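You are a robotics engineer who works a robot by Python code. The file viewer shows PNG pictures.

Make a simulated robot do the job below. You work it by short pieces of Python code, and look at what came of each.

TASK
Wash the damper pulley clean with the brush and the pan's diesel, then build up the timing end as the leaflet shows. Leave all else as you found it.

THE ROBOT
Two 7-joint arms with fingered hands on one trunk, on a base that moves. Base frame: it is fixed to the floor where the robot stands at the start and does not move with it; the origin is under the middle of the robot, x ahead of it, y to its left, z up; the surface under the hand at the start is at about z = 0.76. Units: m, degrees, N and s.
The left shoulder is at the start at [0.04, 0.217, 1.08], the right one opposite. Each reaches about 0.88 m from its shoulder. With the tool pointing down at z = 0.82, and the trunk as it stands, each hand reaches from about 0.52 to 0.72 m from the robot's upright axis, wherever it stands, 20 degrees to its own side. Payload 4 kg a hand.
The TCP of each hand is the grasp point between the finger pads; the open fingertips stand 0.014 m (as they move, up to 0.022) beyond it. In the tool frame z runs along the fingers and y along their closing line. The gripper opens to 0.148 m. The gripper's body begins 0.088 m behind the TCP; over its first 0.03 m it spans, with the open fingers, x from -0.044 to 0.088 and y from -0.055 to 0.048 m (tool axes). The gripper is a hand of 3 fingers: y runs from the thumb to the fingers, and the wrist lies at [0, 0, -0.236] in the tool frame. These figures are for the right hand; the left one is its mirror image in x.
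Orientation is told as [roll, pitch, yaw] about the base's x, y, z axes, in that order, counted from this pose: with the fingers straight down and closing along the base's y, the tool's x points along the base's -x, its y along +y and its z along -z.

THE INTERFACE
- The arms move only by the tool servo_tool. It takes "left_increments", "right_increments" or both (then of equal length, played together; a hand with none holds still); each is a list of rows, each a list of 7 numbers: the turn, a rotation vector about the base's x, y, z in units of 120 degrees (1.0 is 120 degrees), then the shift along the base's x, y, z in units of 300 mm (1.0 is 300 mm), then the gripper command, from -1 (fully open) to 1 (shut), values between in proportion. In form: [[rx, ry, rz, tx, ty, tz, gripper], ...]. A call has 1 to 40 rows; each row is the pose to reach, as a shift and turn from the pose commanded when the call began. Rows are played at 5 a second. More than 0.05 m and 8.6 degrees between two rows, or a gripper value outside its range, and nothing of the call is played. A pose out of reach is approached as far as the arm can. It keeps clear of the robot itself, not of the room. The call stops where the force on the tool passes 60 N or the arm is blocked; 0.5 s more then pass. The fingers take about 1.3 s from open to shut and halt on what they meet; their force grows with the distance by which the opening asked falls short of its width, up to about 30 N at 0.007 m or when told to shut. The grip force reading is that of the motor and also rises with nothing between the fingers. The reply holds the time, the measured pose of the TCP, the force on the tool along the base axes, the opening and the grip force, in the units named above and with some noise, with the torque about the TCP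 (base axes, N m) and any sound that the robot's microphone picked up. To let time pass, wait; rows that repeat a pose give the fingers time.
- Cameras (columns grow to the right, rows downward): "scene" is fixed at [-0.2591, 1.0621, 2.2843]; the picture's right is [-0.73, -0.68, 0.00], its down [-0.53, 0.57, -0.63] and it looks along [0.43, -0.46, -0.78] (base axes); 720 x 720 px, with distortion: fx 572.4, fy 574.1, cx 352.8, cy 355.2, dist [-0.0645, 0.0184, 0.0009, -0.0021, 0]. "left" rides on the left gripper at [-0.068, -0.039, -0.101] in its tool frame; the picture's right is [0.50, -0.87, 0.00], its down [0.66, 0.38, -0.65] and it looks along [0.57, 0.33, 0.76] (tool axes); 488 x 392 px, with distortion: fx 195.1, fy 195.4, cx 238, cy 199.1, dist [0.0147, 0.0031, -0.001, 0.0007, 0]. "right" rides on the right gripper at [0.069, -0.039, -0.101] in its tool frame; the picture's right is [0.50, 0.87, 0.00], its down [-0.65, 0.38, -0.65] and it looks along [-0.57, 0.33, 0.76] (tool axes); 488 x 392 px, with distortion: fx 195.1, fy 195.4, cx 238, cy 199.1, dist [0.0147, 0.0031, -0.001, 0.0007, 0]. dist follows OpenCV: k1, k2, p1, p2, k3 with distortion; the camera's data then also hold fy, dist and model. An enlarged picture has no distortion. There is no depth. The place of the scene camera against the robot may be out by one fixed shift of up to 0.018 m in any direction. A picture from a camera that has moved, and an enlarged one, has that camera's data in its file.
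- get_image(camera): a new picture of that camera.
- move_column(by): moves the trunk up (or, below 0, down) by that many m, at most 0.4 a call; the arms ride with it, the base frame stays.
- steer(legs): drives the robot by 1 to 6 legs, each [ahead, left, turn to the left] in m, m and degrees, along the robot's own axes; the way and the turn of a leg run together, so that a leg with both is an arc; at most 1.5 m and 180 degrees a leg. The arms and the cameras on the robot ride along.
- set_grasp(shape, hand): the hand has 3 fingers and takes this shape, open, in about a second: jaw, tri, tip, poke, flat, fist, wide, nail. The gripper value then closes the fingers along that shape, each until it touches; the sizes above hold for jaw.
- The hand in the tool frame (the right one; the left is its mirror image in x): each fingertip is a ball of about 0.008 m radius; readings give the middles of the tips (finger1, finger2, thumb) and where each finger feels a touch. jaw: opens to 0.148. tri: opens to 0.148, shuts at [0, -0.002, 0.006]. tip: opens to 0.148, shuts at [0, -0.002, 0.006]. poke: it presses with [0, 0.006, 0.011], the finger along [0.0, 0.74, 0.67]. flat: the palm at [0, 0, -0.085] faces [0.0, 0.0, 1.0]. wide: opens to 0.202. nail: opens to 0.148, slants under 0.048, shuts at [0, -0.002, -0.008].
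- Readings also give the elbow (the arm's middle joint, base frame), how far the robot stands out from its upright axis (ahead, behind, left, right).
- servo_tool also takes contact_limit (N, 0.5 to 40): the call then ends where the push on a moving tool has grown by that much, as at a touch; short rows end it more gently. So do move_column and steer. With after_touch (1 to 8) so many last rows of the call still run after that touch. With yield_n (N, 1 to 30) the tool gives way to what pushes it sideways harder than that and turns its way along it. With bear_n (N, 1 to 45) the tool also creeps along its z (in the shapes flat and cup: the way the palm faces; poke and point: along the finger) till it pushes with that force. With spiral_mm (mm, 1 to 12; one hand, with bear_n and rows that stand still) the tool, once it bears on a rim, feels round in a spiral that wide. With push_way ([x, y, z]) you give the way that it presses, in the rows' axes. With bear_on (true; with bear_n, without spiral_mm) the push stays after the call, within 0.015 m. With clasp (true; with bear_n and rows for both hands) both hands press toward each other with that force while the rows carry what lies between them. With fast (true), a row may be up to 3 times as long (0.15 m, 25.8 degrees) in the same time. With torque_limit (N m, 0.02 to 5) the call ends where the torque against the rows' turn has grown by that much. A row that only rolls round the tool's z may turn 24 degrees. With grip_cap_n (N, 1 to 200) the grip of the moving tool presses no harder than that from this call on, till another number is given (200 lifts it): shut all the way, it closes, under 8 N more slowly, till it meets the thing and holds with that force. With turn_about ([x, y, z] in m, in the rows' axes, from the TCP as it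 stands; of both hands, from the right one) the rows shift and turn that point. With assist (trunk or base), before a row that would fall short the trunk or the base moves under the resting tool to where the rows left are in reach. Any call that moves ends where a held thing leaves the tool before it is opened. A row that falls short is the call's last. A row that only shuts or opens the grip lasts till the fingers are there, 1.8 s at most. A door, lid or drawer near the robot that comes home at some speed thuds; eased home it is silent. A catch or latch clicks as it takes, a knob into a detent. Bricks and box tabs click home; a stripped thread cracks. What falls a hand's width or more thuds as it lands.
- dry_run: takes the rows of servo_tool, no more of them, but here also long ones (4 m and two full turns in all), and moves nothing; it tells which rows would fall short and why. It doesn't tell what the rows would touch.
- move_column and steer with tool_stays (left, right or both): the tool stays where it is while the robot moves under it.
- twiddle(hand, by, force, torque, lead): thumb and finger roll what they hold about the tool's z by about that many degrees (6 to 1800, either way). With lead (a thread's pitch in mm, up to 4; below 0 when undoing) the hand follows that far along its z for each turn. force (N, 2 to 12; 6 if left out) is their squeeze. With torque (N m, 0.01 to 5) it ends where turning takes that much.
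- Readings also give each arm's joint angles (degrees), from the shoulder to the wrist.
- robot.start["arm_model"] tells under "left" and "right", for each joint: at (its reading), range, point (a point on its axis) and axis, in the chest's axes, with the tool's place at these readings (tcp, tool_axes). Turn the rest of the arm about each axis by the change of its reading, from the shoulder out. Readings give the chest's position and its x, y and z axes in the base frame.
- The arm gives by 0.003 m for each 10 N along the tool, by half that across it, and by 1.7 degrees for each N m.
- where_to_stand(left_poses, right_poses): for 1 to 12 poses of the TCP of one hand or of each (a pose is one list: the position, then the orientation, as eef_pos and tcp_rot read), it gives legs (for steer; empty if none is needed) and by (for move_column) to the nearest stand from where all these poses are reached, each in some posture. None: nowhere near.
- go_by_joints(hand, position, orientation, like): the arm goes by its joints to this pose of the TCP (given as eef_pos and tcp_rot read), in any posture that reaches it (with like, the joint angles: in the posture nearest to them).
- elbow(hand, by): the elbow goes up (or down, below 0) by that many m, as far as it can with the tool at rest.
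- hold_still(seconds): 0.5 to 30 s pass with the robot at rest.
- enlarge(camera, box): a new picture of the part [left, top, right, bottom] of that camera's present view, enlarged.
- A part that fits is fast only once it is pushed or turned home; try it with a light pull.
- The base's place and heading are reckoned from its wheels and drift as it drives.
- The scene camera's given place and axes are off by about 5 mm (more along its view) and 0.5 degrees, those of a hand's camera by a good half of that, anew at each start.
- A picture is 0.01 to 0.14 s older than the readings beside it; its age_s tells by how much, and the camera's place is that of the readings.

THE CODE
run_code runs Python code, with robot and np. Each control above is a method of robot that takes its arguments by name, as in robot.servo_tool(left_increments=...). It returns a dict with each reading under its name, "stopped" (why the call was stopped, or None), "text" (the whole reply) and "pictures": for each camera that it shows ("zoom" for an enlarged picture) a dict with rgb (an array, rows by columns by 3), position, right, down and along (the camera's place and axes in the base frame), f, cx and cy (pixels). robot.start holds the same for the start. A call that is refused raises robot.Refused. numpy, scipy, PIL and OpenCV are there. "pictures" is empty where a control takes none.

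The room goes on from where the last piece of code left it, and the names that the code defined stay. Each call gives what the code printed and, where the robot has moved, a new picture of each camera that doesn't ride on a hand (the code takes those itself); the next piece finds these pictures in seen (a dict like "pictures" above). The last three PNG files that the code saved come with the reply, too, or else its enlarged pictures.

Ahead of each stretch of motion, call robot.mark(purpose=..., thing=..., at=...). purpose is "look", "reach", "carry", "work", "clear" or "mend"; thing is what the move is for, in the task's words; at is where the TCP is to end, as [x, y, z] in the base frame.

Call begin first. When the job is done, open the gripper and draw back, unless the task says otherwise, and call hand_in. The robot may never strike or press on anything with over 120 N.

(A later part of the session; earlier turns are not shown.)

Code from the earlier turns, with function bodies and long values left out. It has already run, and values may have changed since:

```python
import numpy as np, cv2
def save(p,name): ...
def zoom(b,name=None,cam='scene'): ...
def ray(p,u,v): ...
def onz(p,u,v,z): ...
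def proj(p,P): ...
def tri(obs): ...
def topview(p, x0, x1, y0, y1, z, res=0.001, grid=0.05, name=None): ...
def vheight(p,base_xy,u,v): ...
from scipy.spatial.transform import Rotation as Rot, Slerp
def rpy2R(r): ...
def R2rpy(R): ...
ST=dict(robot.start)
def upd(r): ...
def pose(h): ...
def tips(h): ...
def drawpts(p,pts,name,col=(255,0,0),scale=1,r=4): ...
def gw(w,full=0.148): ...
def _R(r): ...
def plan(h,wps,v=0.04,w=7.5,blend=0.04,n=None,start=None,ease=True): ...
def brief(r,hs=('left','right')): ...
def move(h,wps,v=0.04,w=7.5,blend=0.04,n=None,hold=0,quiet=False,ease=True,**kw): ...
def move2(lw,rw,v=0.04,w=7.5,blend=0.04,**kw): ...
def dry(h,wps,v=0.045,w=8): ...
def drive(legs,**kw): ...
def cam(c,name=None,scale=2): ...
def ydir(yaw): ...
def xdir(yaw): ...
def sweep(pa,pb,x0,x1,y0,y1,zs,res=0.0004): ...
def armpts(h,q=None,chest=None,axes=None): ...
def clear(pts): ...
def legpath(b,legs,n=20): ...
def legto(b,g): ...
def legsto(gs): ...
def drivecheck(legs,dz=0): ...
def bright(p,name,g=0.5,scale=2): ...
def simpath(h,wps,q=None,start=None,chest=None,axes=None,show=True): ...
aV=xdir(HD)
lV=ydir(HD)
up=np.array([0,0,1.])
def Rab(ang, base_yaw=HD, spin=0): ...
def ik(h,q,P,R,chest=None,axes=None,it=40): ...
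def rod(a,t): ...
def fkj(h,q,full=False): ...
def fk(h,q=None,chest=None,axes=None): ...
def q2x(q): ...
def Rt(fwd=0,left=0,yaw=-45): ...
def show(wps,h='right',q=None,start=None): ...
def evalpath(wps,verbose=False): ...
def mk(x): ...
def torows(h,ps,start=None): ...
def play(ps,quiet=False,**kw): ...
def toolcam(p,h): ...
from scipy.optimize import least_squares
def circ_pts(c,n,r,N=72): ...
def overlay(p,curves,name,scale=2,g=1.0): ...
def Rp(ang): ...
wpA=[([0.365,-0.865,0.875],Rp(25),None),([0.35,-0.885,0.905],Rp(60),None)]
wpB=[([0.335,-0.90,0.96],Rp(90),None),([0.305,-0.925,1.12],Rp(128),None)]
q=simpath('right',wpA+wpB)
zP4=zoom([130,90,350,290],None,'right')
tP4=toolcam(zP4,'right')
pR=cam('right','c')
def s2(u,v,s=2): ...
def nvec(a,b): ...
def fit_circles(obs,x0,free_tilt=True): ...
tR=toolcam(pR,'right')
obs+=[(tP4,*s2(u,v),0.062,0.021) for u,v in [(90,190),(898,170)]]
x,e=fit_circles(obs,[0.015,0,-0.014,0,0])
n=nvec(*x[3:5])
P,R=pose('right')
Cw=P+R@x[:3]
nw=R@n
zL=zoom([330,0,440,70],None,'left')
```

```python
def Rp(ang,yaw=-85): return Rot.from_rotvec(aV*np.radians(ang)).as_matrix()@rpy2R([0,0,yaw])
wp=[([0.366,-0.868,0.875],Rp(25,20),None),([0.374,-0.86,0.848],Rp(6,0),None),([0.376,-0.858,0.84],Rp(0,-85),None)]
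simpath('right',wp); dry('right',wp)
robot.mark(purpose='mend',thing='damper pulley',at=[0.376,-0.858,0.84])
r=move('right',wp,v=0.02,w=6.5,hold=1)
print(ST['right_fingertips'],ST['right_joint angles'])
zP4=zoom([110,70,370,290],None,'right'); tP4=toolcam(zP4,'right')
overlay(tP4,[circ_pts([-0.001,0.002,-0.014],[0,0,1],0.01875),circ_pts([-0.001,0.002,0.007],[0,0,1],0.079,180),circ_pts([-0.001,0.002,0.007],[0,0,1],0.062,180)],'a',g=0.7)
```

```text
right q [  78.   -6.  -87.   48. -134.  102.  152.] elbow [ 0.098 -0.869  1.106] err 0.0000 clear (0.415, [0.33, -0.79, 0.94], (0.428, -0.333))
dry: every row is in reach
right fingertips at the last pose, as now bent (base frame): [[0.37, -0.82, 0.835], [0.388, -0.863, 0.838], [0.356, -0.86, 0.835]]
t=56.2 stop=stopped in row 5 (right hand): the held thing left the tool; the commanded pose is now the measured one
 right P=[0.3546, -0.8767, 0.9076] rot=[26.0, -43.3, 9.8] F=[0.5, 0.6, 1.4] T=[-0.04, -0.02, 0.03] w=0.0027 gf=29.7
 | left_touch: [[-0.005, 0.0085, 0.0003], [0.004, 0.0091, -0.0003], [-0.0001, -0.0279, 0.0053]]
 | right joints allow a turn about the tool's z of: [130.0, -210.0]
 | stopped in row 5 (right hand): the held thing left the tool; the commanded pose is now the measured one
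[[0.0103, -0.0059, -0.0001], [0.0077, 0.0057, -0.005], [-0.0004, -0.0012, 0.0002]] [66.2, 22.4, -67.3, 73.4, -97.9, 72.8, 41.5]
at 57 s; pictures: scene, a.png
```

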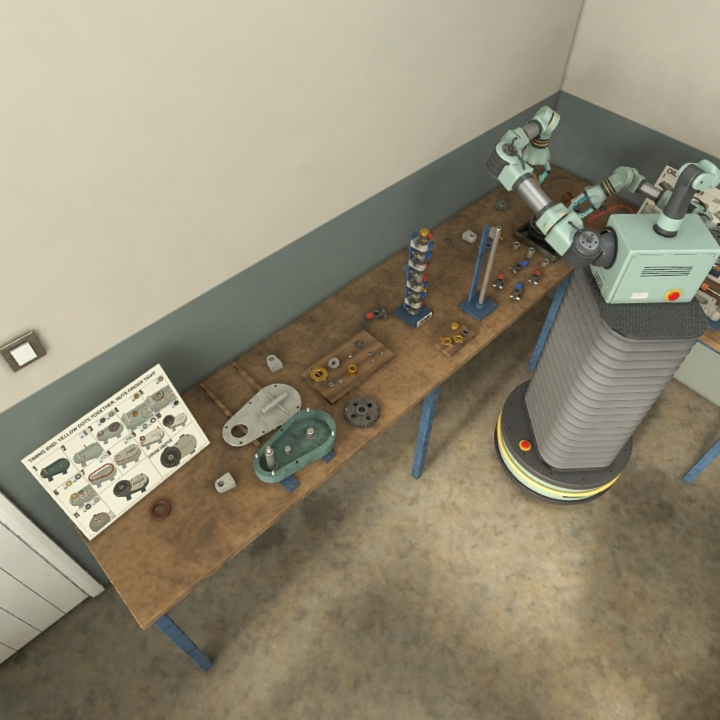

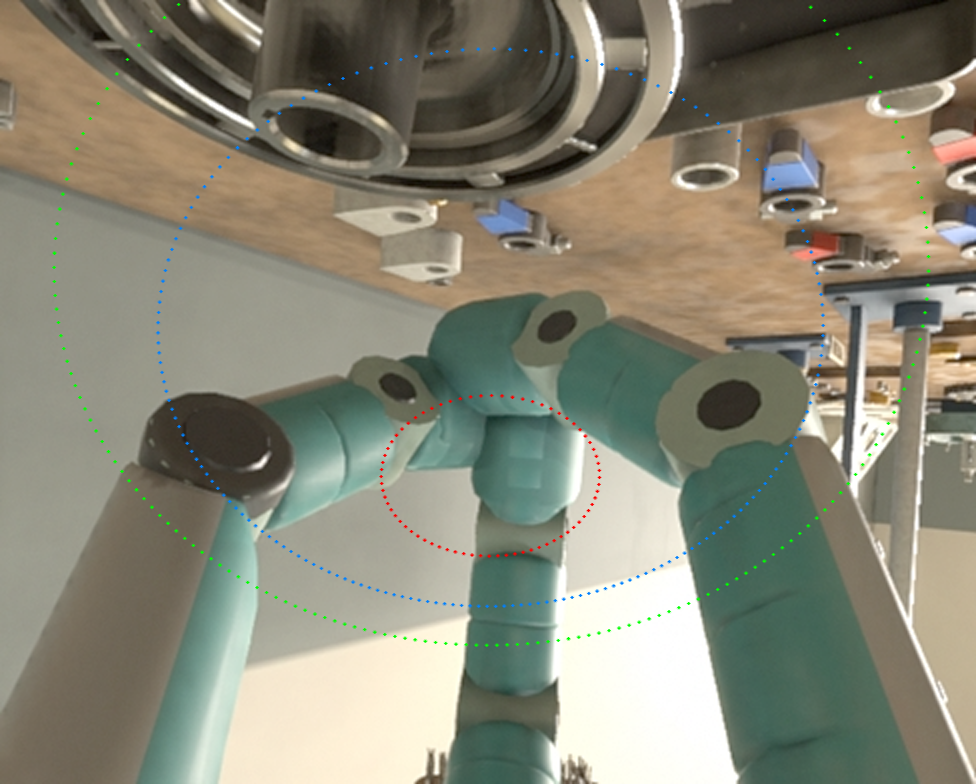

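```python
print(r['text'][-600:])
pR=cam('right','a'); pL=cam('left','b'); bright(zoom([510,195,600,285]),'c',0.7,1)
```

```text
01], [0.0077, 0.0057, -0.005], [-0.0004, -0.0012, 0.0002]]
right_joint angles: [66.2, 22.4, -67.3, 73.4, -97.9, 72.8, 41.5]
right_elbow: [-0.0536, -0.9741, 1.0532]
right joints allow a turn about the tool's z of: [130.0, -210.0]
trunk travel left (down, up): [-0.352, 0.154]
robot x, y, heading: [-0.0748, -0.4801, -45.1]
stands out: [0.635, 0.276, 0.494, 0.409]
chest position: [-0.0697, -0.4857, 1.1805]
chest axes: [[0.7027, -0.7114, -0.0056], [0.7114, 0.7028, 0.0001], [0.0039, -0.0041, 1.0]]
stopped in row 5 (right hand): the held thing left the tool; the commanded pose is now the measured one
at 57 s; pictures: a.png, b.png, c.png
```

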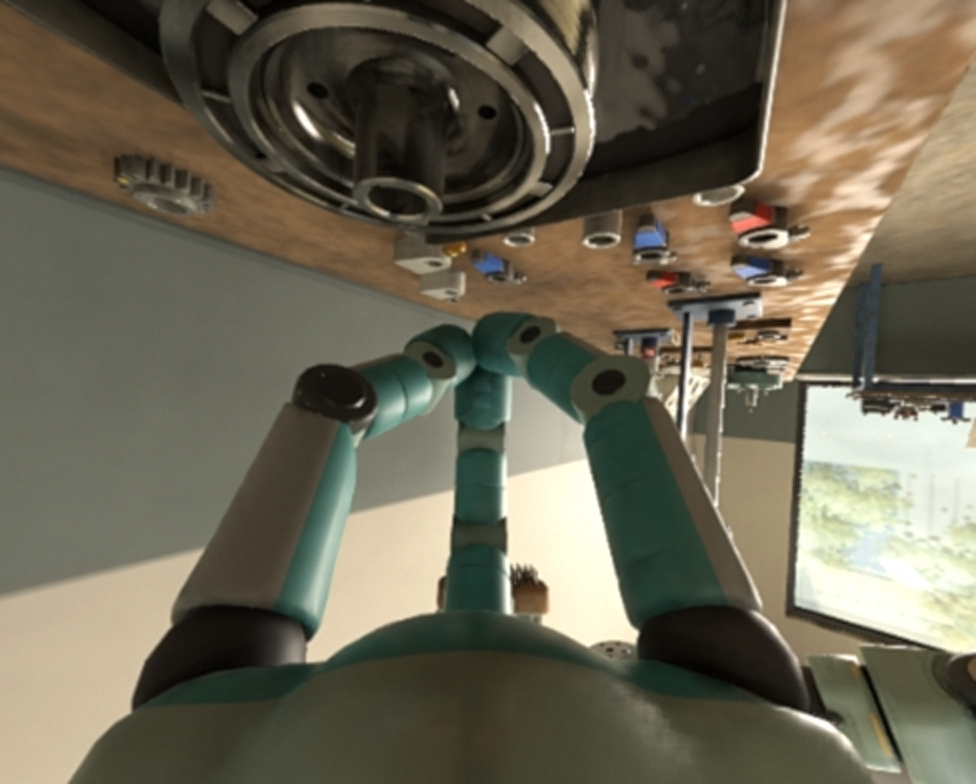

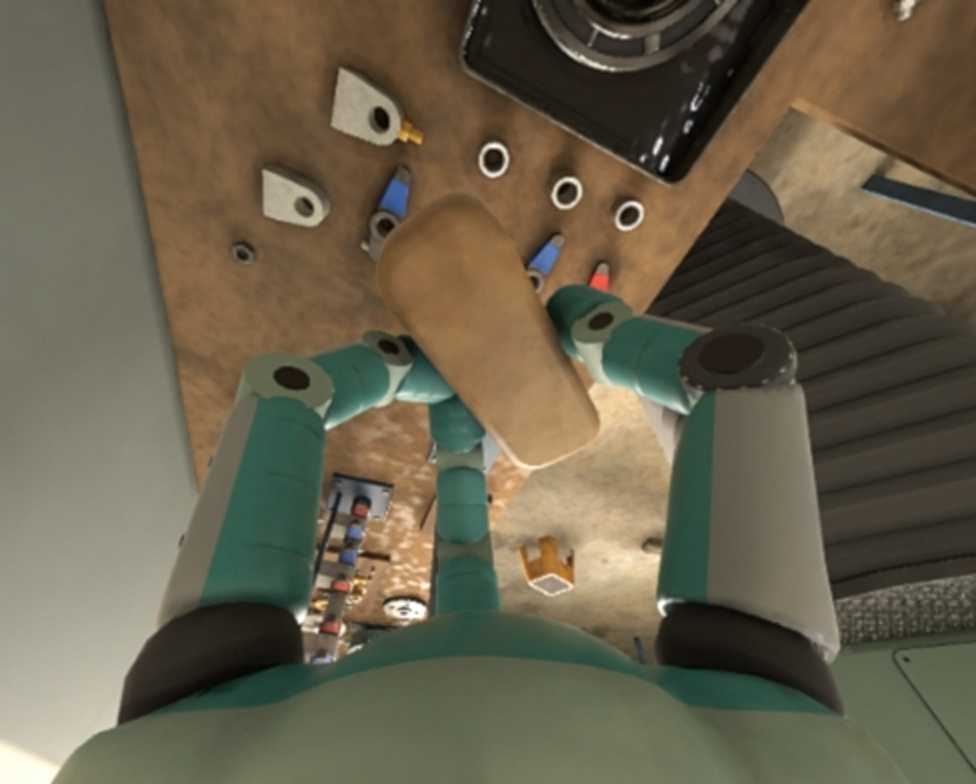

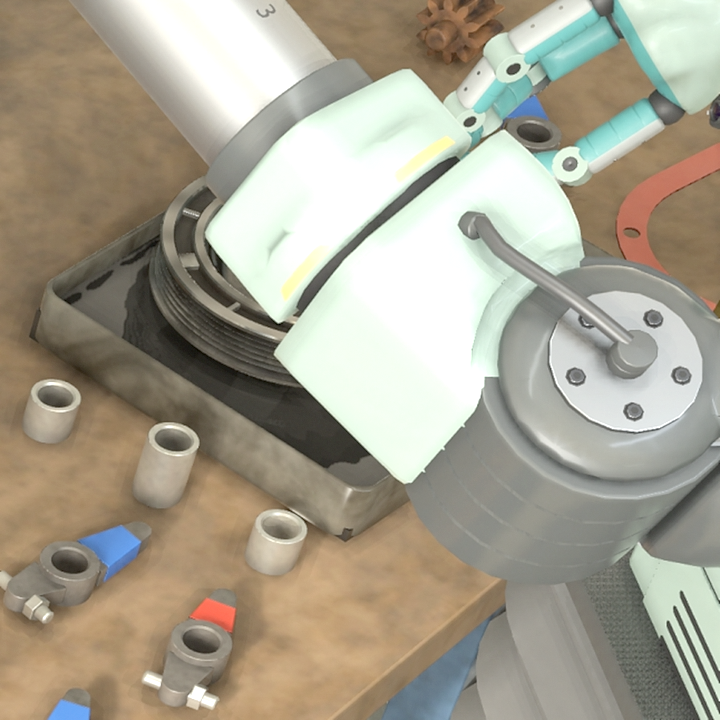

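```python
zH=zoom([150,60,250,130],None,'right')
topview(pR,0.26,0.53,-1.0,-0.73,0.806,0.0003,0.01,'a');
topview(pL,0.24,0.62,-0.92,-0.62,0.793,0.0004,0.02,'b');
topview(zH,0.36,0.46,-0.93,-0.83,0.827,0.00015,0.01,'c');
```

```text
at 57 s; pictures: a.png, b.png, c.png
```

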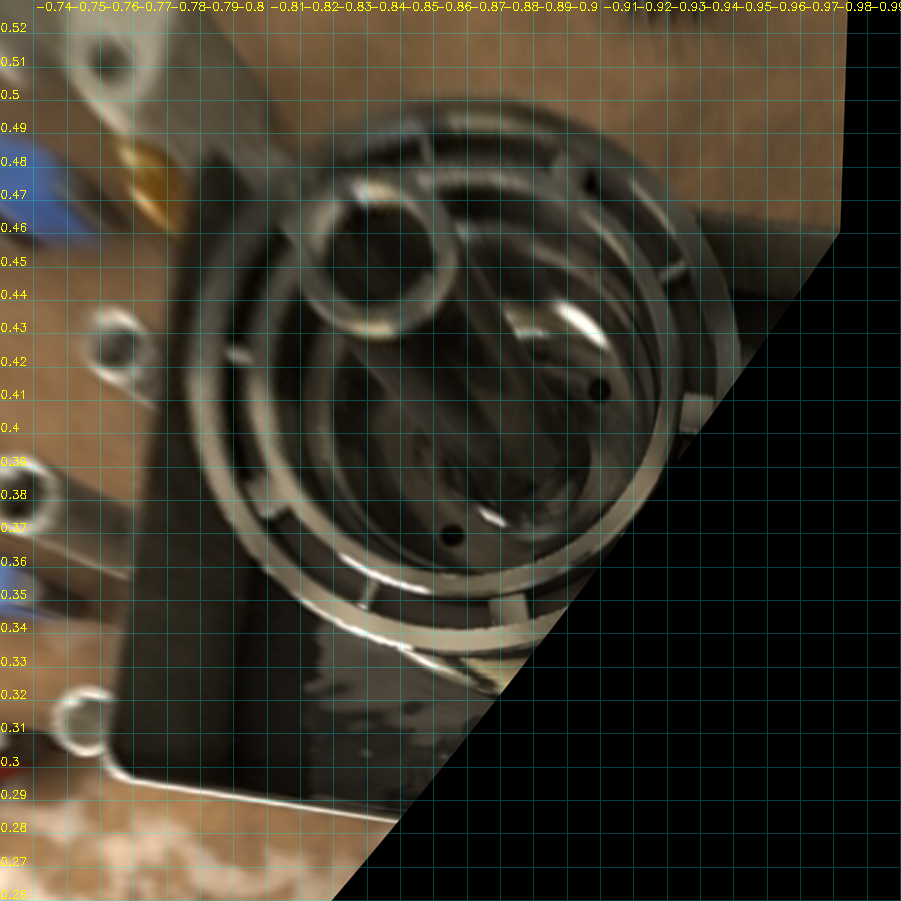

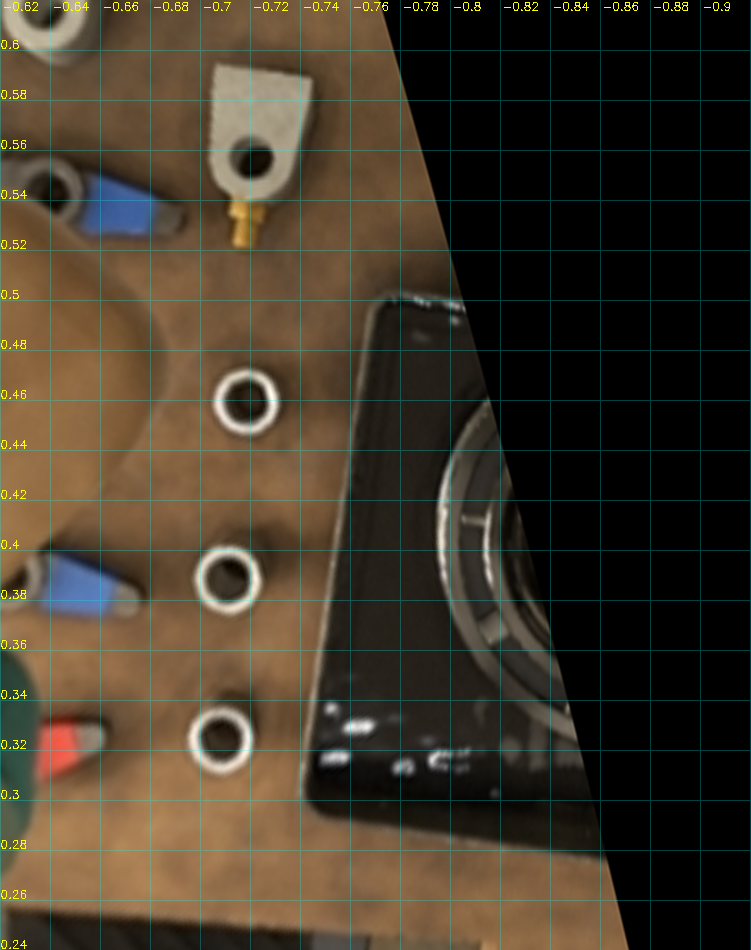

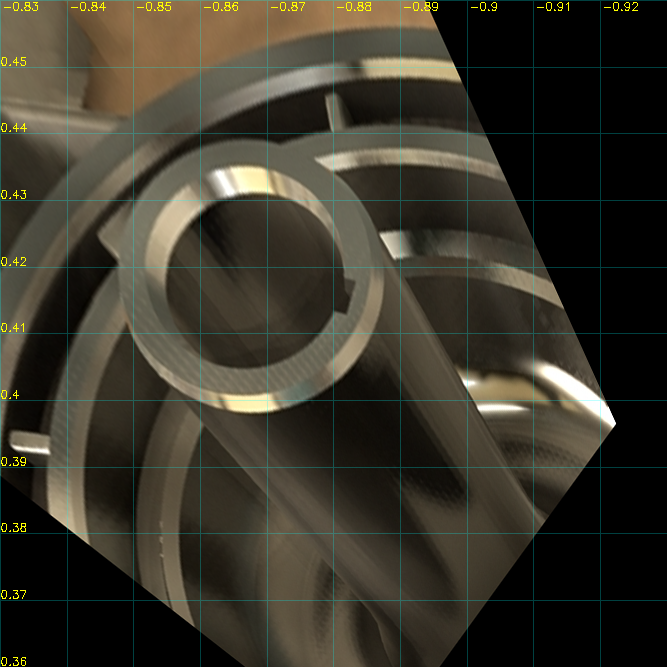

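```python
hov=np.array([0.405,-0.872,0.875])
ch=np.array(ST['chest position'])+0.03*aV+[0,0,-0.04]
print(clear([(P+0.03*aV+[0,0,-0.04],r_) for P,r_ in armpts('left')]))
robot.mark(purpose='mend',thing='damper pulley',at=[0.409,-0.874,0.811])
r=move('right',[([0.365,-0.865,0.93],Rp(20,-5),gw(0.03)),([0.375,-0.85,0.925],Rp(0,-45),gw(0.06))],v=0.035)
r=drive([[0.03,0,0]])
r=upd(robot.move_column(by=-0.04)); brief(r); print(ST['left_elbow'],ST['right_elbow'],ST['right_joint angles'])
zP1=zoom([130,40,350,240],None,'right'); bright(zP1,'a',0.7,2)
topview(zP1,0.31,0.51,-0.975,-0.775,0.806,0.00025,0.01,'b');
topview(zP1,0.36,0.46,-0.925,-0.825,0.827,0.00015,0.01,'c');
```

```text
(0.061, [0.33, -0.41, 1.21], (0.386, -0.323))
t=61.1 stop=None
 right P=[0.3757, -0.8514, 0.9211] rot=[-0.1, -0.1, -44.9] F=[0.3, 0.1, 0.4] T=[-0.02, 0.01, 0.0] w=0.0602 gf=0.2
 | left_touch: [[-0.0033, 0.0088, -0.0007], [0.0042, 0.0093, -0.0003], [-0.0006, -0.0275, 0.0052]]
 | right joints allow a turn about the tool's z of: [60.0, -290.0]
t=62.9 stop=None
 left P=[0.4928, -0.7211, 1.08] rot=[-0.3, -0.2, -44.8] F=[-0.3, 0.4, 0.3] T=[0.03, 0.01, -0.03] w=0.0389 gf=25.1
 right P=[0.3958, -0.8741, 0.9232] rot=[-0.1, -0.2, -45.1] F=[0.1, -0.4, -0.1] T=[0.01, -0.02, 0.01] w=0.0602 gf=0.1
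 | left_touch: [[-0.0041, 0.0091, -0.0001], [0.0036, 0.0087, -0.0003], [-0.0009, -0.029, 0.0051]]
 base [-0.0504, -0.5051, -45.3] chest [-0.0459, -0.5067, 1.1802] out [0.646, 0.276, 0.496, 0.276]
t=64.2 stop=None
 left P=[0.492, -0.7218, 1.0397] rot=[-0.3, -0.1, -44.8] F=[0.6, 0.5, -0.7] T=[-0.02, 0.01, 0.02] w=0.0389 gf=25.0
 right P=[0.3966, -0.8744, 0.883] rot=[-0.1, -0.1, -45.1] F=[1.1, 0.1, 0.0] T=[-0.03, -0.03, -0.01] w=0.0602 gf=0.1
 | left_touch: [[-0.0034, 0.0094, 0.0], [0.0045, 0.0093, 0.0002], [0.0001, -0.0286, 0.0054]]
[0.4722, -0.4398, 1.2659] [0.1141, -0.9059, 1.1383] [88.9, -3.7, -92.7, 55.1, -123.0, 105.4, 115.1]
at 64 s; pictures: scene, a.png, b.png, c.png
```

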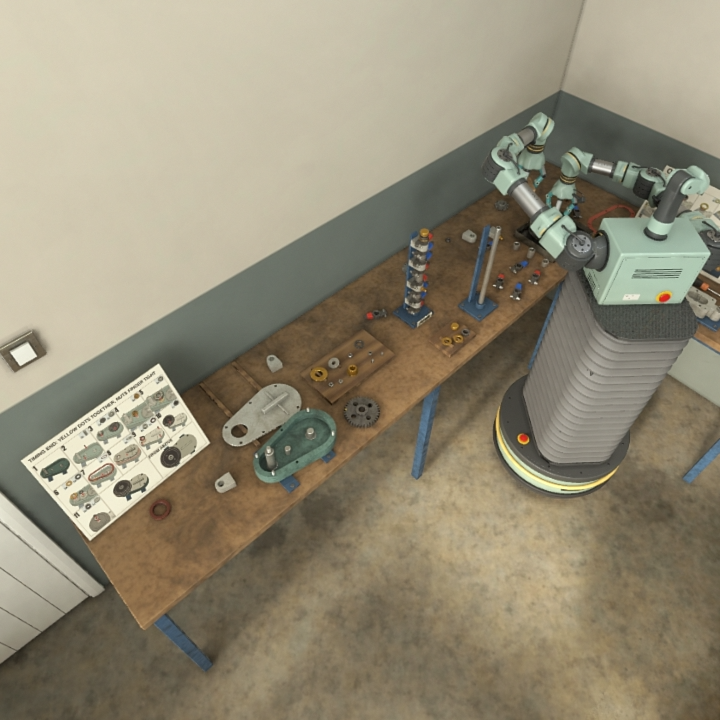

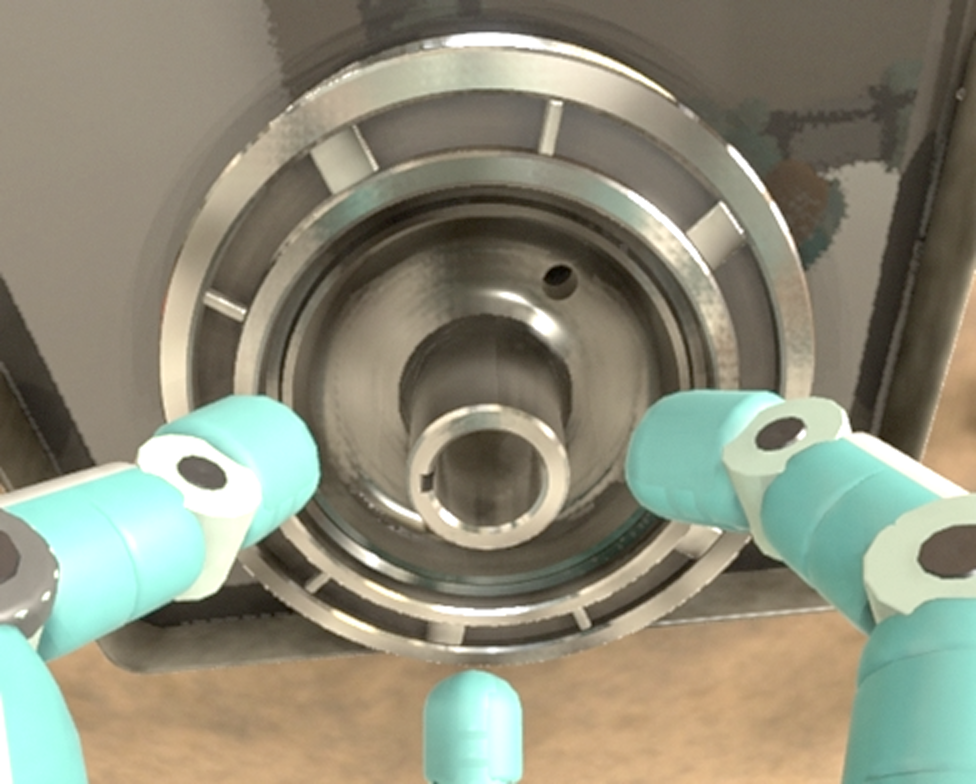

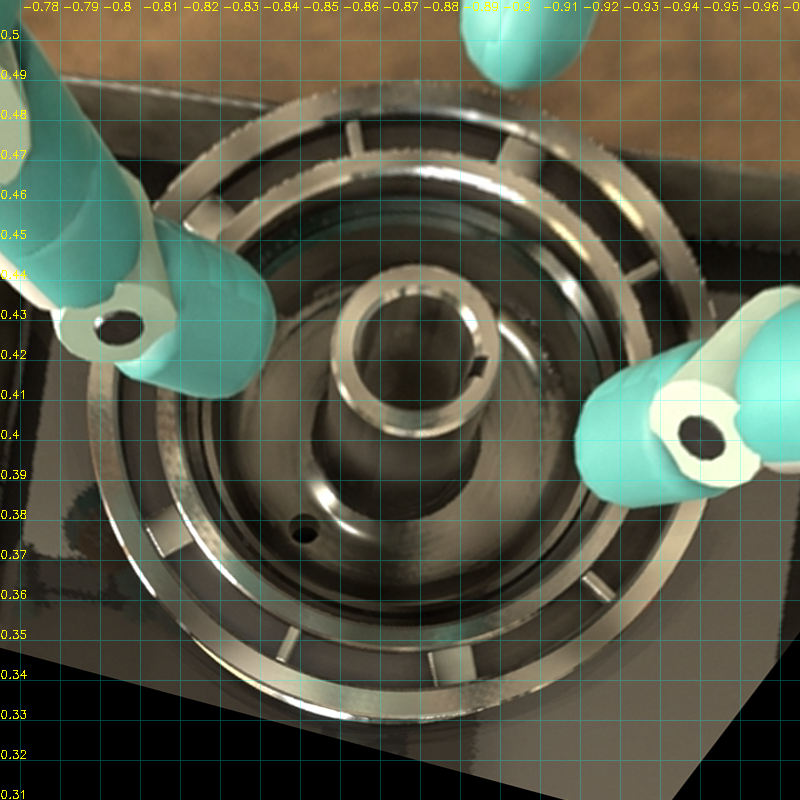

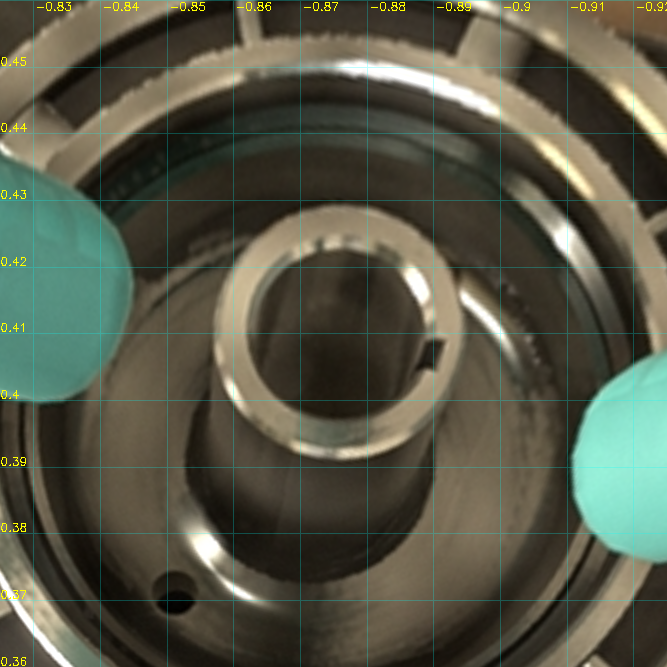

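```python
PC=np.array([0.382,-0.881,0.763]); PANROT=-7.9
def pul_pts(E,n):
    return np.vstack([circ_pts(E+s*n,n,r_,72) for s,r_ in [(0,0.019),(0.021,0.079),(0.034,0.079),(0.047,0.079),(0.047,0.0675),(0.064,0.0675)]+[(0.064,q) for q in (0.03,0.05)]+[(0.021,q) for q in (0.055,0.065)]])
def pan_margin(pts):
    d=pts-PC; xp=d@xdir(PANROT); yp=d@ydir(PANROT)
    inside=np.minimum(0.104-np.abs(xp),0.1255-np.abs(yp)); above=pts[:,2]-0.793
    m=np.where(above>0,np.hypot(above,np.abs(inside)),inside)
    return m.min(),pts[:,2].min()-PC[2]
def nth(th): t=np.radians(th); return -up*np.cos(t)+lV*np.sin(t)
def eth(th): t=np.radians(th); return up*np.sin(t)+lV*np.cos(t)   # in the face plane, from the low edge toward the centre
def hubend(th,l0,a0,h=0):
    """no-slip roll; l0,a0: where the boss's edge stands; th 0 flat, 90 wheel, 180 on its hub"""
    p1=PC+l0*lV+a0*aV+h*up
    if th<=55.9: return p1+0.0675*eth(th)-0.064*nth(th)
    p2=p1-0.0205*lV
    if th<=90: return p2+0.079*eth(th)-0.047*nth(th)
    p3=p2-0.026*lV
    return p3+0.079*eth(th)-0.021*nth(th)
for th,l0,a0,h in [(0,-0.044,0.014,0.008),(8,-0.03,0.0,0.01),(16,-0.01,-0.008,0.012),(24,0.010,-0.01,0.012),(32,0.022,-0.01,0.008),(32,0.022,-0.01,0),(27,0.022,-0.01,0),(45,0.022,-0.01,0),(70,0.022,-0.01,0),(90,0.022,-0.01,0),(120,0.022,-0.01,0),(140,0.022,-0.01,0),(150,0.022,-0.01,0)]:
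    E=hubend(th,l0,a0,h); print(th,E.round(3),np.round(pan_margin(pul_pts(E,nth(th))),4))
def tcpR(th,l0,a0,h=0,s=0.014): return hubend(th,l0,a0,h)+s*nth(th)
wp=[([0.41,-0.876,0.811],Rp(0,-45),0)]+[(tcpR(*k),Rp(k[0],-45),0) for k in [(8,-0.03,0.0,0.01),(16,-0.01,-0.008,0.012),(32,0.022,-0.01,0.008),(56,0.022,-0.01,0),(85,0.022,-0.01,0)]]
q=simpath('right',wp); print(fk('right',q)[0].round(3)); dry('right',wp)
```

```text
0 [ 0.409 -0.874  0.835] [-0.0003  0.008 ]
8 [ 0.402 -0.861  0.846] [0.0125 0.01  ]
16 [ 0.403 -0.849  0.855] [0.0147 0.012 ]
24 [ 0.407 -0.842  0.861] [0.0167 0.012 ]
32 [ 0.407 -0.842  0.861] [0.0172 0.008 ]
32 [ 0.407 -0.842  0.853] [0.0117 0.    ]
27 [ 0.412 -0.836  0.851] [0.0063 0.    ]
45 [ 0.392 -0.857  0.856] [0.0232 0.    ]
70 [ 0.364 -0.885  0.853] [0.0389 0.    ]
90 [ 0.343 -0.906  0.842] [0.0283 0.    ]
120 [ 0.317 -0.932  0.821] [0.0144 0.    ]
140 [ 0.305 -0.944  0.798] [0.0014 0.    ]
150 [ 0.302 -0.947  0.784] [-0.0111  0.    ]
right q [ 44.  17. -43.  57. -78.  80.  66.] elbow [-0.056 -0.933  0.905] err 0.0000 clear (0.439, [0.4, -0.8, 0.85], (0.428, -0.333))
[[-0.126 -0.633  1.143]
 [-0.176 -0.682  1.143]
 [-0.148 -0.757  1.068]
 [-0.056 -0.933  0.905]
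 [ 0.018 -0.984  0.876]
 [ 0.192 -1.057  0.865]
 [ 0.23  -1.018  0.86 ]
 [ 0.358 -0.891  0.845]]
dry: every row is in reach
right fingertips at the last pose, as now bent (base frame): [[0.339, -0.862, 0.863], [0.386, -0.909, 0.863], [0.359, -0.889, 0.806]]
at 64 s; pictures: scene
```

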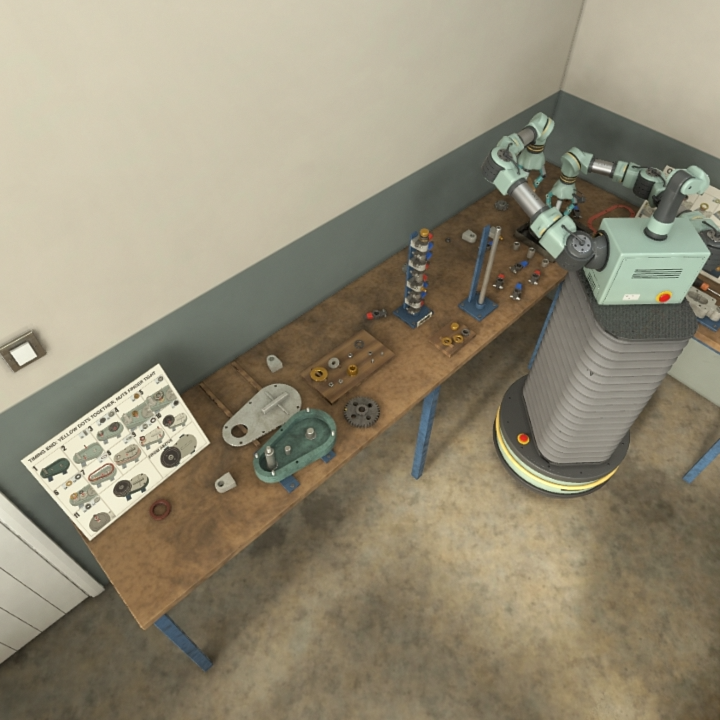

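```python
r=move('right',[([0.410,-0.876,0.85],Rp(0,-45),gw(0.046)),([0.410,-0.876,0.832],None,gw(0.044))],v=0.025)
zP2=zoom([130,90,350,290],None,'right'); topview(zP2,0.36,0.46,-0.925,-0.825,0.827,0.00015,0.01,'c');
print(ST['right_fingertips'])
```

```text
t=66.2 stop=None
 right P=[0.4084, -0.8751, 0.832] rot=[-0.2, -0.1, -45.0] F=[0.0, -0.7, -0.5] T=[0.0, -0.05, 0.03] w=0.0449 gf=0.1
 | left_touch: [[-0.0038, 0.0086, -0.0003], [0.0046, 0.0099, -0.0002], [0.0001, -0.0274, 0.0049]]
 | right joints allow a turn about the tool's z of: [70.0, -280.0]
[[0.0263, 0.0151, 0.0067], [-0.0258, 0.0143, 0.0061], [0.0002, -0.0298, 0.0062]]
at 66 s; pictures: scene, c.png
```

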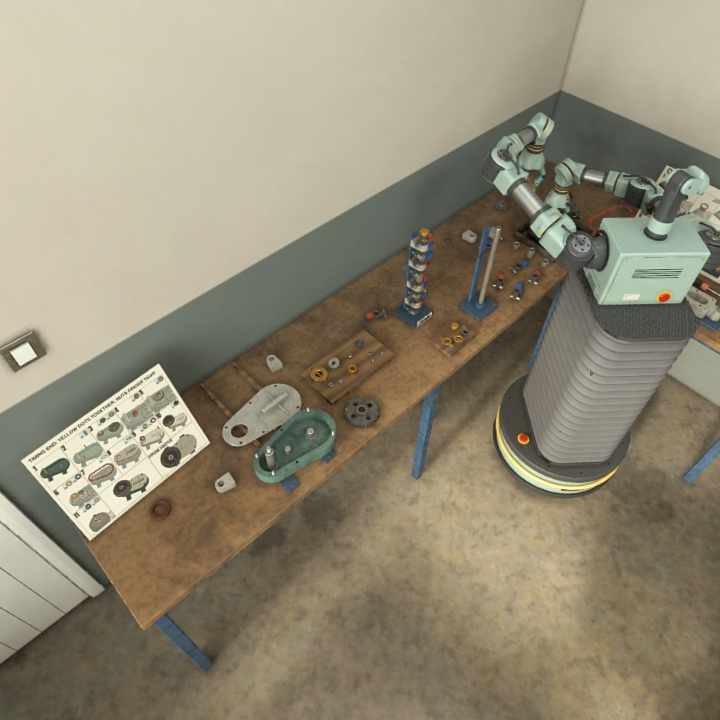

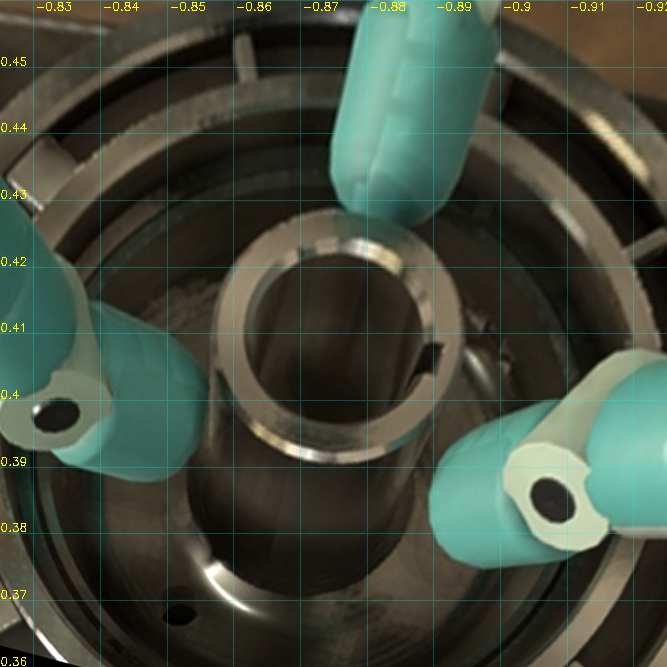

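```python
r=move('right',[([0.4098,-0.874,0.806],None,None)],v=0.008,contact_limit=4)
r=move('right',[(None,None,1.0)],n=1,hold=2,grip_cap_n=200)
print(ST['right_fingertips'])
```

```text
t=67.9 stop=None
 right P=[0.4106, -0.8756, 0.8072] rot=[-0.1, -0.2, -45.1] F=[-1.1, 1.8, 1.5] T=[-0.03, -0.11, 0.0] w=0.0448 gf=0.0
 | left_touch: [[-0.0043, 0.0088, 0.0009], [0.0042, 0.0092, -0.0003], [0.0004, -0.0276, 0.0049]]
 | right_touch: [-, [-0.0425, 0.0269, -0.0032], -]
 | right joints allow a turn about the tool's z of: [70.0, -280.0]
t=69.3 stop=None
 right P=[0.4108, -0.8749, 0.8058] rot=[-0.1, 0.1, -45.0] F=[2.0, -0.1, 0.4] T=[0.01, 0.0, 0.06] w=0.0344 gf=21.3
 | left_mean force: [0.0, 0.09, -0.3]
 | left_touch: [[-0.0034, 0.009, 0.0005], [0.0035, 0.0094, -0.0008], [0.0003, -0.0277, 0.0053]]
 | right_mean force: [0.12, 0.03, 0.75]
 | right_touch: [[0.018, 0.0098, 0.0054], [-0.0134, 0.0088, 0.0056], [0.0011, -0.0202, 0.0048]]
 | right joints allow a turn about the tool's z of: [70.0, -280.0]
[[0.0218, 0.0132, 0.0058], [-0.0164, 0.0097, 0.0055], [0.0006, -0.0254, 0.0046]]
at 69 s; pictures: scene
```

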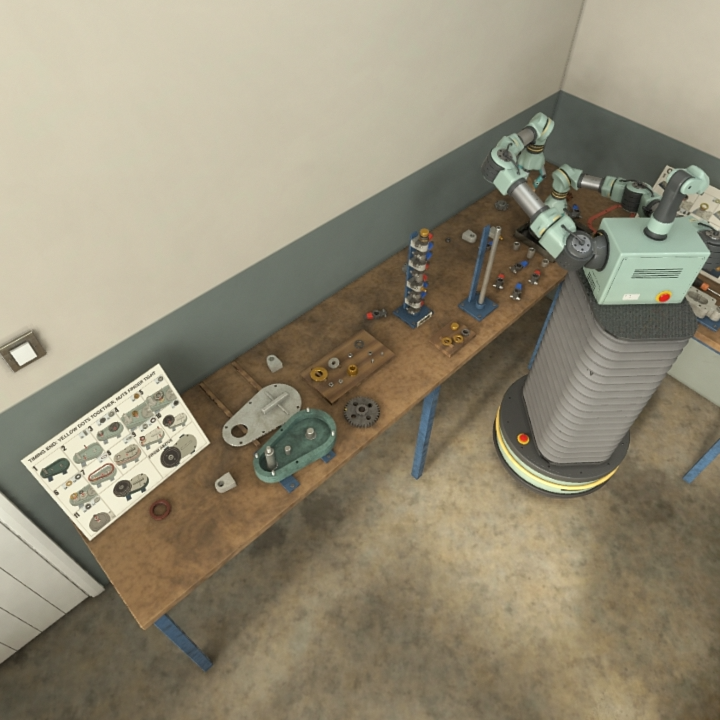

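```python
L0_,A0_=0.028,-0.006
def tcpR(th,l0=L0_,a0=A0_,h=0,s=0.019): return hubend(th,l0,a0,h)+s*nth(th)+0.003*aV
ks=[(1,-0.043,0.010,0.010),(8,-0.03,0.0,0.013),(16,-0.01,-0.008,0.015),(25,0.012,-0.008,0.015),(33,0.026,-0.006,0.010),(38,L0_,A0_,0.0),(47,L0_,A0_,-0.002),(56,L0_,A0_,-0.002)]
wp=[(tcpR(*k),Rp(k[0],-45),None) for k in ks]
robot.mark(purpose='work',thing='damper pulley',at=[float(v) for v in tcpR(85)])
r=move('right',wp,v=0.008,w=4,blend=0.004,hold=1)
print(ST['right_fingertips'])
pR=cam('right'); tR=toolcam(pR,'right')
def pulcurves(E,n): return [circ_pts(E,n,0.01875),circ_pts(E+0.021*n,n,0.079,180),circ_pts(E+0.021*n,n,0.062,180)]
overlay(tR,pulcurves(np.array([0.003,-0.001,-0.019]),np.array([0,0,1.])),'a',g=0.7)
pL=cam('left','b')
```

```text
t=73.4 stop=None
 right P=[0.3999, -0.8591, 0.847] rot=[55.7, -0.1, -45.3] F=[2.4, 2.5, -6.3] T=[-0.16, 0.07, 0.01] w=0.0346 gf=30.3
 | left_touch: [[-0.0036, 0.0095, 0.0], [0.0045, 0.0087, 0.0001], [0.0004, -0.0277, 0.0048]]
 | right_touch: [[0.0179, 0.0084, 0.0055], [-0.012, 0.0057, 0.0047], [0.0007, -0.0208, 0.0056]]
 | right joints allow a turn about the tool's z of: [70.0, -270.0]
[[0.0219, 0.0118, 0.0052], [-0.0153, 0.008, 0.0053], [-0.0001, -0.0264, 0.0044]]
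at 73 s; pictures: scene, a.png, b.png
```

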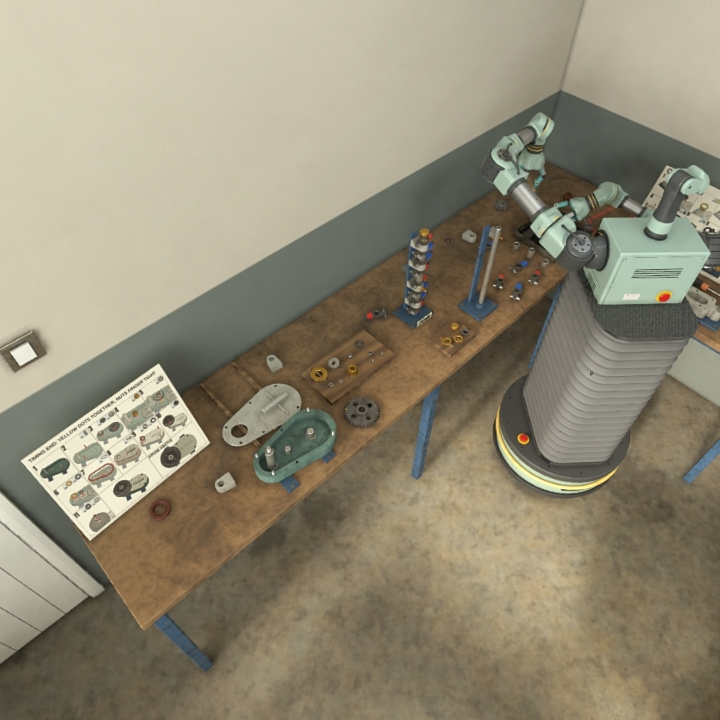

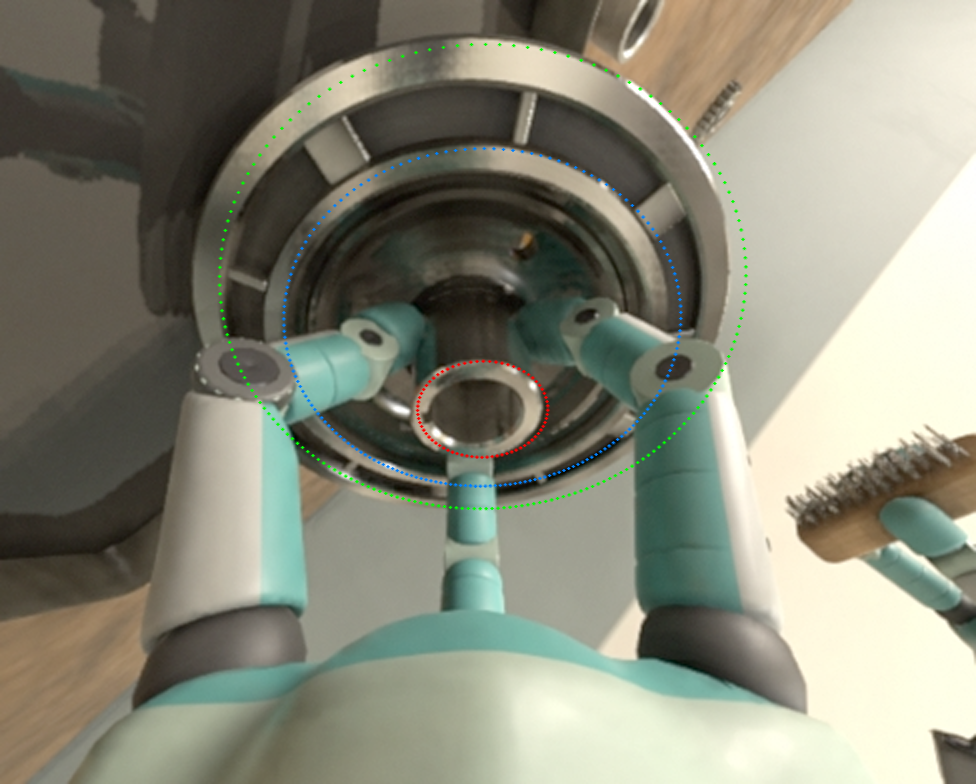

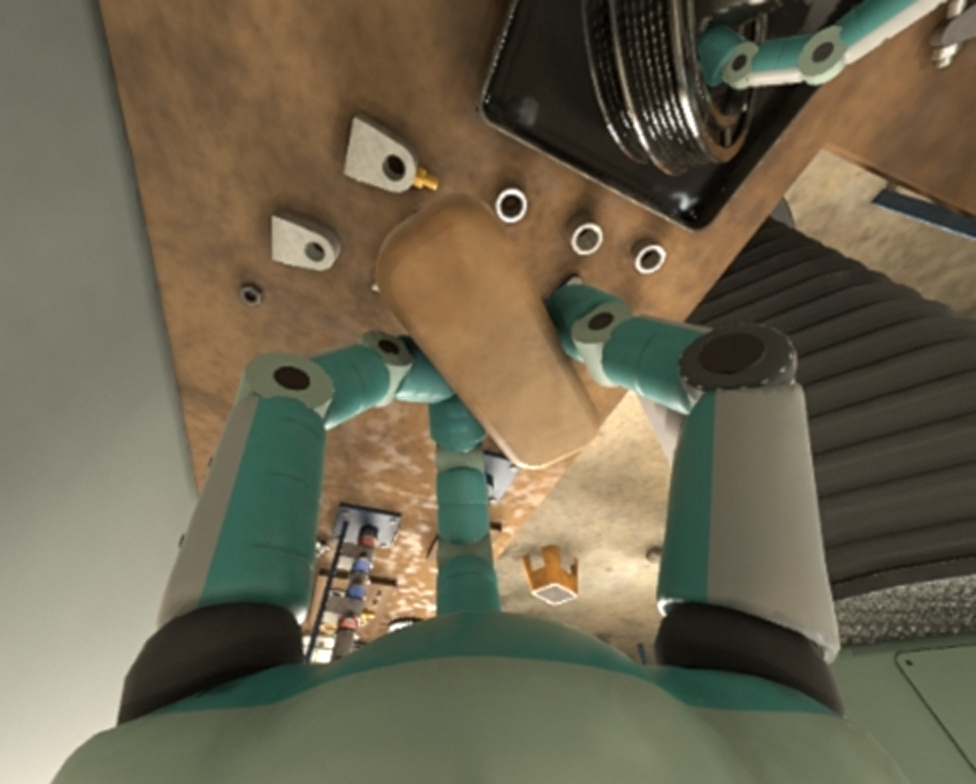

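```python
def edge_refine(p,circles,x0,iters=4,search=(6,4,2.5,2),free=(0,1,2,3,4),nfun=nvec,N=90,mask=None,minmag=8,sigma=0.8):
    """circles: list of (radius, offset); fits centre and tilt to the picture's edges"""
    im=np.asarray(p['rgb']).astype(np.float32); im=cv2.GaussianBlur(im,(0,0),sigma)
    x=np.array(x0,float); free=list(free)
    for it in range(iters):
        obs=[]; n=nfun(*x[3:5])
        for r_,o in circles:
            uv=proj(p,circ_pts(x[:3]+o*n,n,r_,N)); t=np.roll(uv,-1,0)-np.roll(uv,1,0); nr=np.c_[t[:,1],-t[:,0]]; nr/=np.linalg.norm(nr,axis=1)[:,None]+1e-9
            s=np.arange(-search[it]-1,search[it]+1.01,0.25)
            for k in range(N):
                u,v=uv[k]
                if not(search[it]+2<u<im.shape[1]-search[it]-3 and search[it]+2<v<im.shape[0]-search[it]-3): continue
                if mask is not None and not mask[int(v),int(u)]: continue
                pts=(uv[k]+s[:,None]*nr[k]).astype(np.float32)
                pr=cv2.remap(im,pts[None,:,0].copy(),pts[None,:,1].copy(),cv2.INTER_LINEAR)[0]
                g=np.linalg.norm(pr[4:]-pr[:-4],axis=1); ss=s[2:-2]; j=np.argmax(g*np.exp(-0.5*(ss/(search[it]*1.0))**2))
                if g[j]>minmag: obs.append((ray(p,*(uv[k]+ss[j]*nr[k])),r_,o))
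        O=np.array([a[0][0] for a in obs]);D=np.array([a[0][1] for a in obs]);RR=np.array([a[1] for a in obs]);OO=np.array([a[2] for a in obs])
        def res(y):
            z=x.copy(); z[free]=y; n=nfun(*z[3:5]); c=z[:3]+OO[:,None]*n; X=O+D*(((c-O)@n)/(D@n))[:,None]; return np.linalg.norm(X-c,axis=1)-RR
        sol=least_squares(res,x[free],loss='cauchy',f_scale=0.0004,x_scale=np.array([1e-3,1e-3,1e-3,0.02,0.02])[free]); x[free]=sol.x
    e=res(sol.x); return x,len(obs),float(np.median(np.abs(e)))
def notteal(p,d=7):
    im=np.asarray(p['rgb']).astype(int); t=((im[...,1]-im[...,0])>22).astype(np.uint8); return cv2.dilate(t,np.ones((d,d)))==0
obs=[(tR,*s2(u,v),0.01875,0) for u,v in [(413,410),(545,405),(480,361),(480,455)]]
obs+=[(tR,*s2(u,v),0.079,0.021) for u,v in [(192,270),(240,140),(350,60),(480,40),(620,75),(700,155),(730,270),(420,500),(560,493),(320,472)]]
x,e=fit_circles(obs,[0.003,0,-0.019,0,0]); print(x.round(4),e.round(4))
def pulworld(x,h='right'):
    n=nvec(*x[3:5]); P,R=pose(h); Cw=P+R@x[:3]; nw=R@n; print('hub end',Cw.round(4),'axis',nw.round(3),'tilt',np.degrees(np.arccos(-nw[2])).round(1),'az',np.degrees(np.arctan2(nw[1],nw[0])).round(1),'margin,low',np.round(pan_margin(pul_pts(Cw,nw)),4)); return Cw,nw
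Cw,nw=pulworld(x); print(hubend(56,L0_,A0_),hubend(50,L0_,A0_))
overlay(tR,pulcurves(x[:3],nvec(*x[3:5])),'a',g=0.7)
overlay(pL,[circ_pts(Cw+0.021*nw,nw,0.079,120),circ_pts(Cw+0.047*nw,nw,0.079,120),circ_pts(Cw+0.064*nw,nw,0.0675,120)],'b',g=0.7)
```

```text
[ 0.003  -0.0025 -0.0197 -0.0137 -0.0652] [-0.0004  0.0006 -0.0001 -0.0003  0.0009  0.0006 -0.     -0.0007  0.
 -0.0001 -0.0004 -0.0025  0.0041  0.0001]
hub end [ 0.3852 -0.8694  0.856 ] axis [ 0.57   0.544 -0.616] tilt 52.0 az 43.6 margin,low [0.0277 0.0005]
[ 0.38674573 -0.86776899  0.85477603] [ 0.3935692  -0.86094552  0.85584641]
at 73 s; pictures: a.png, b.png
```

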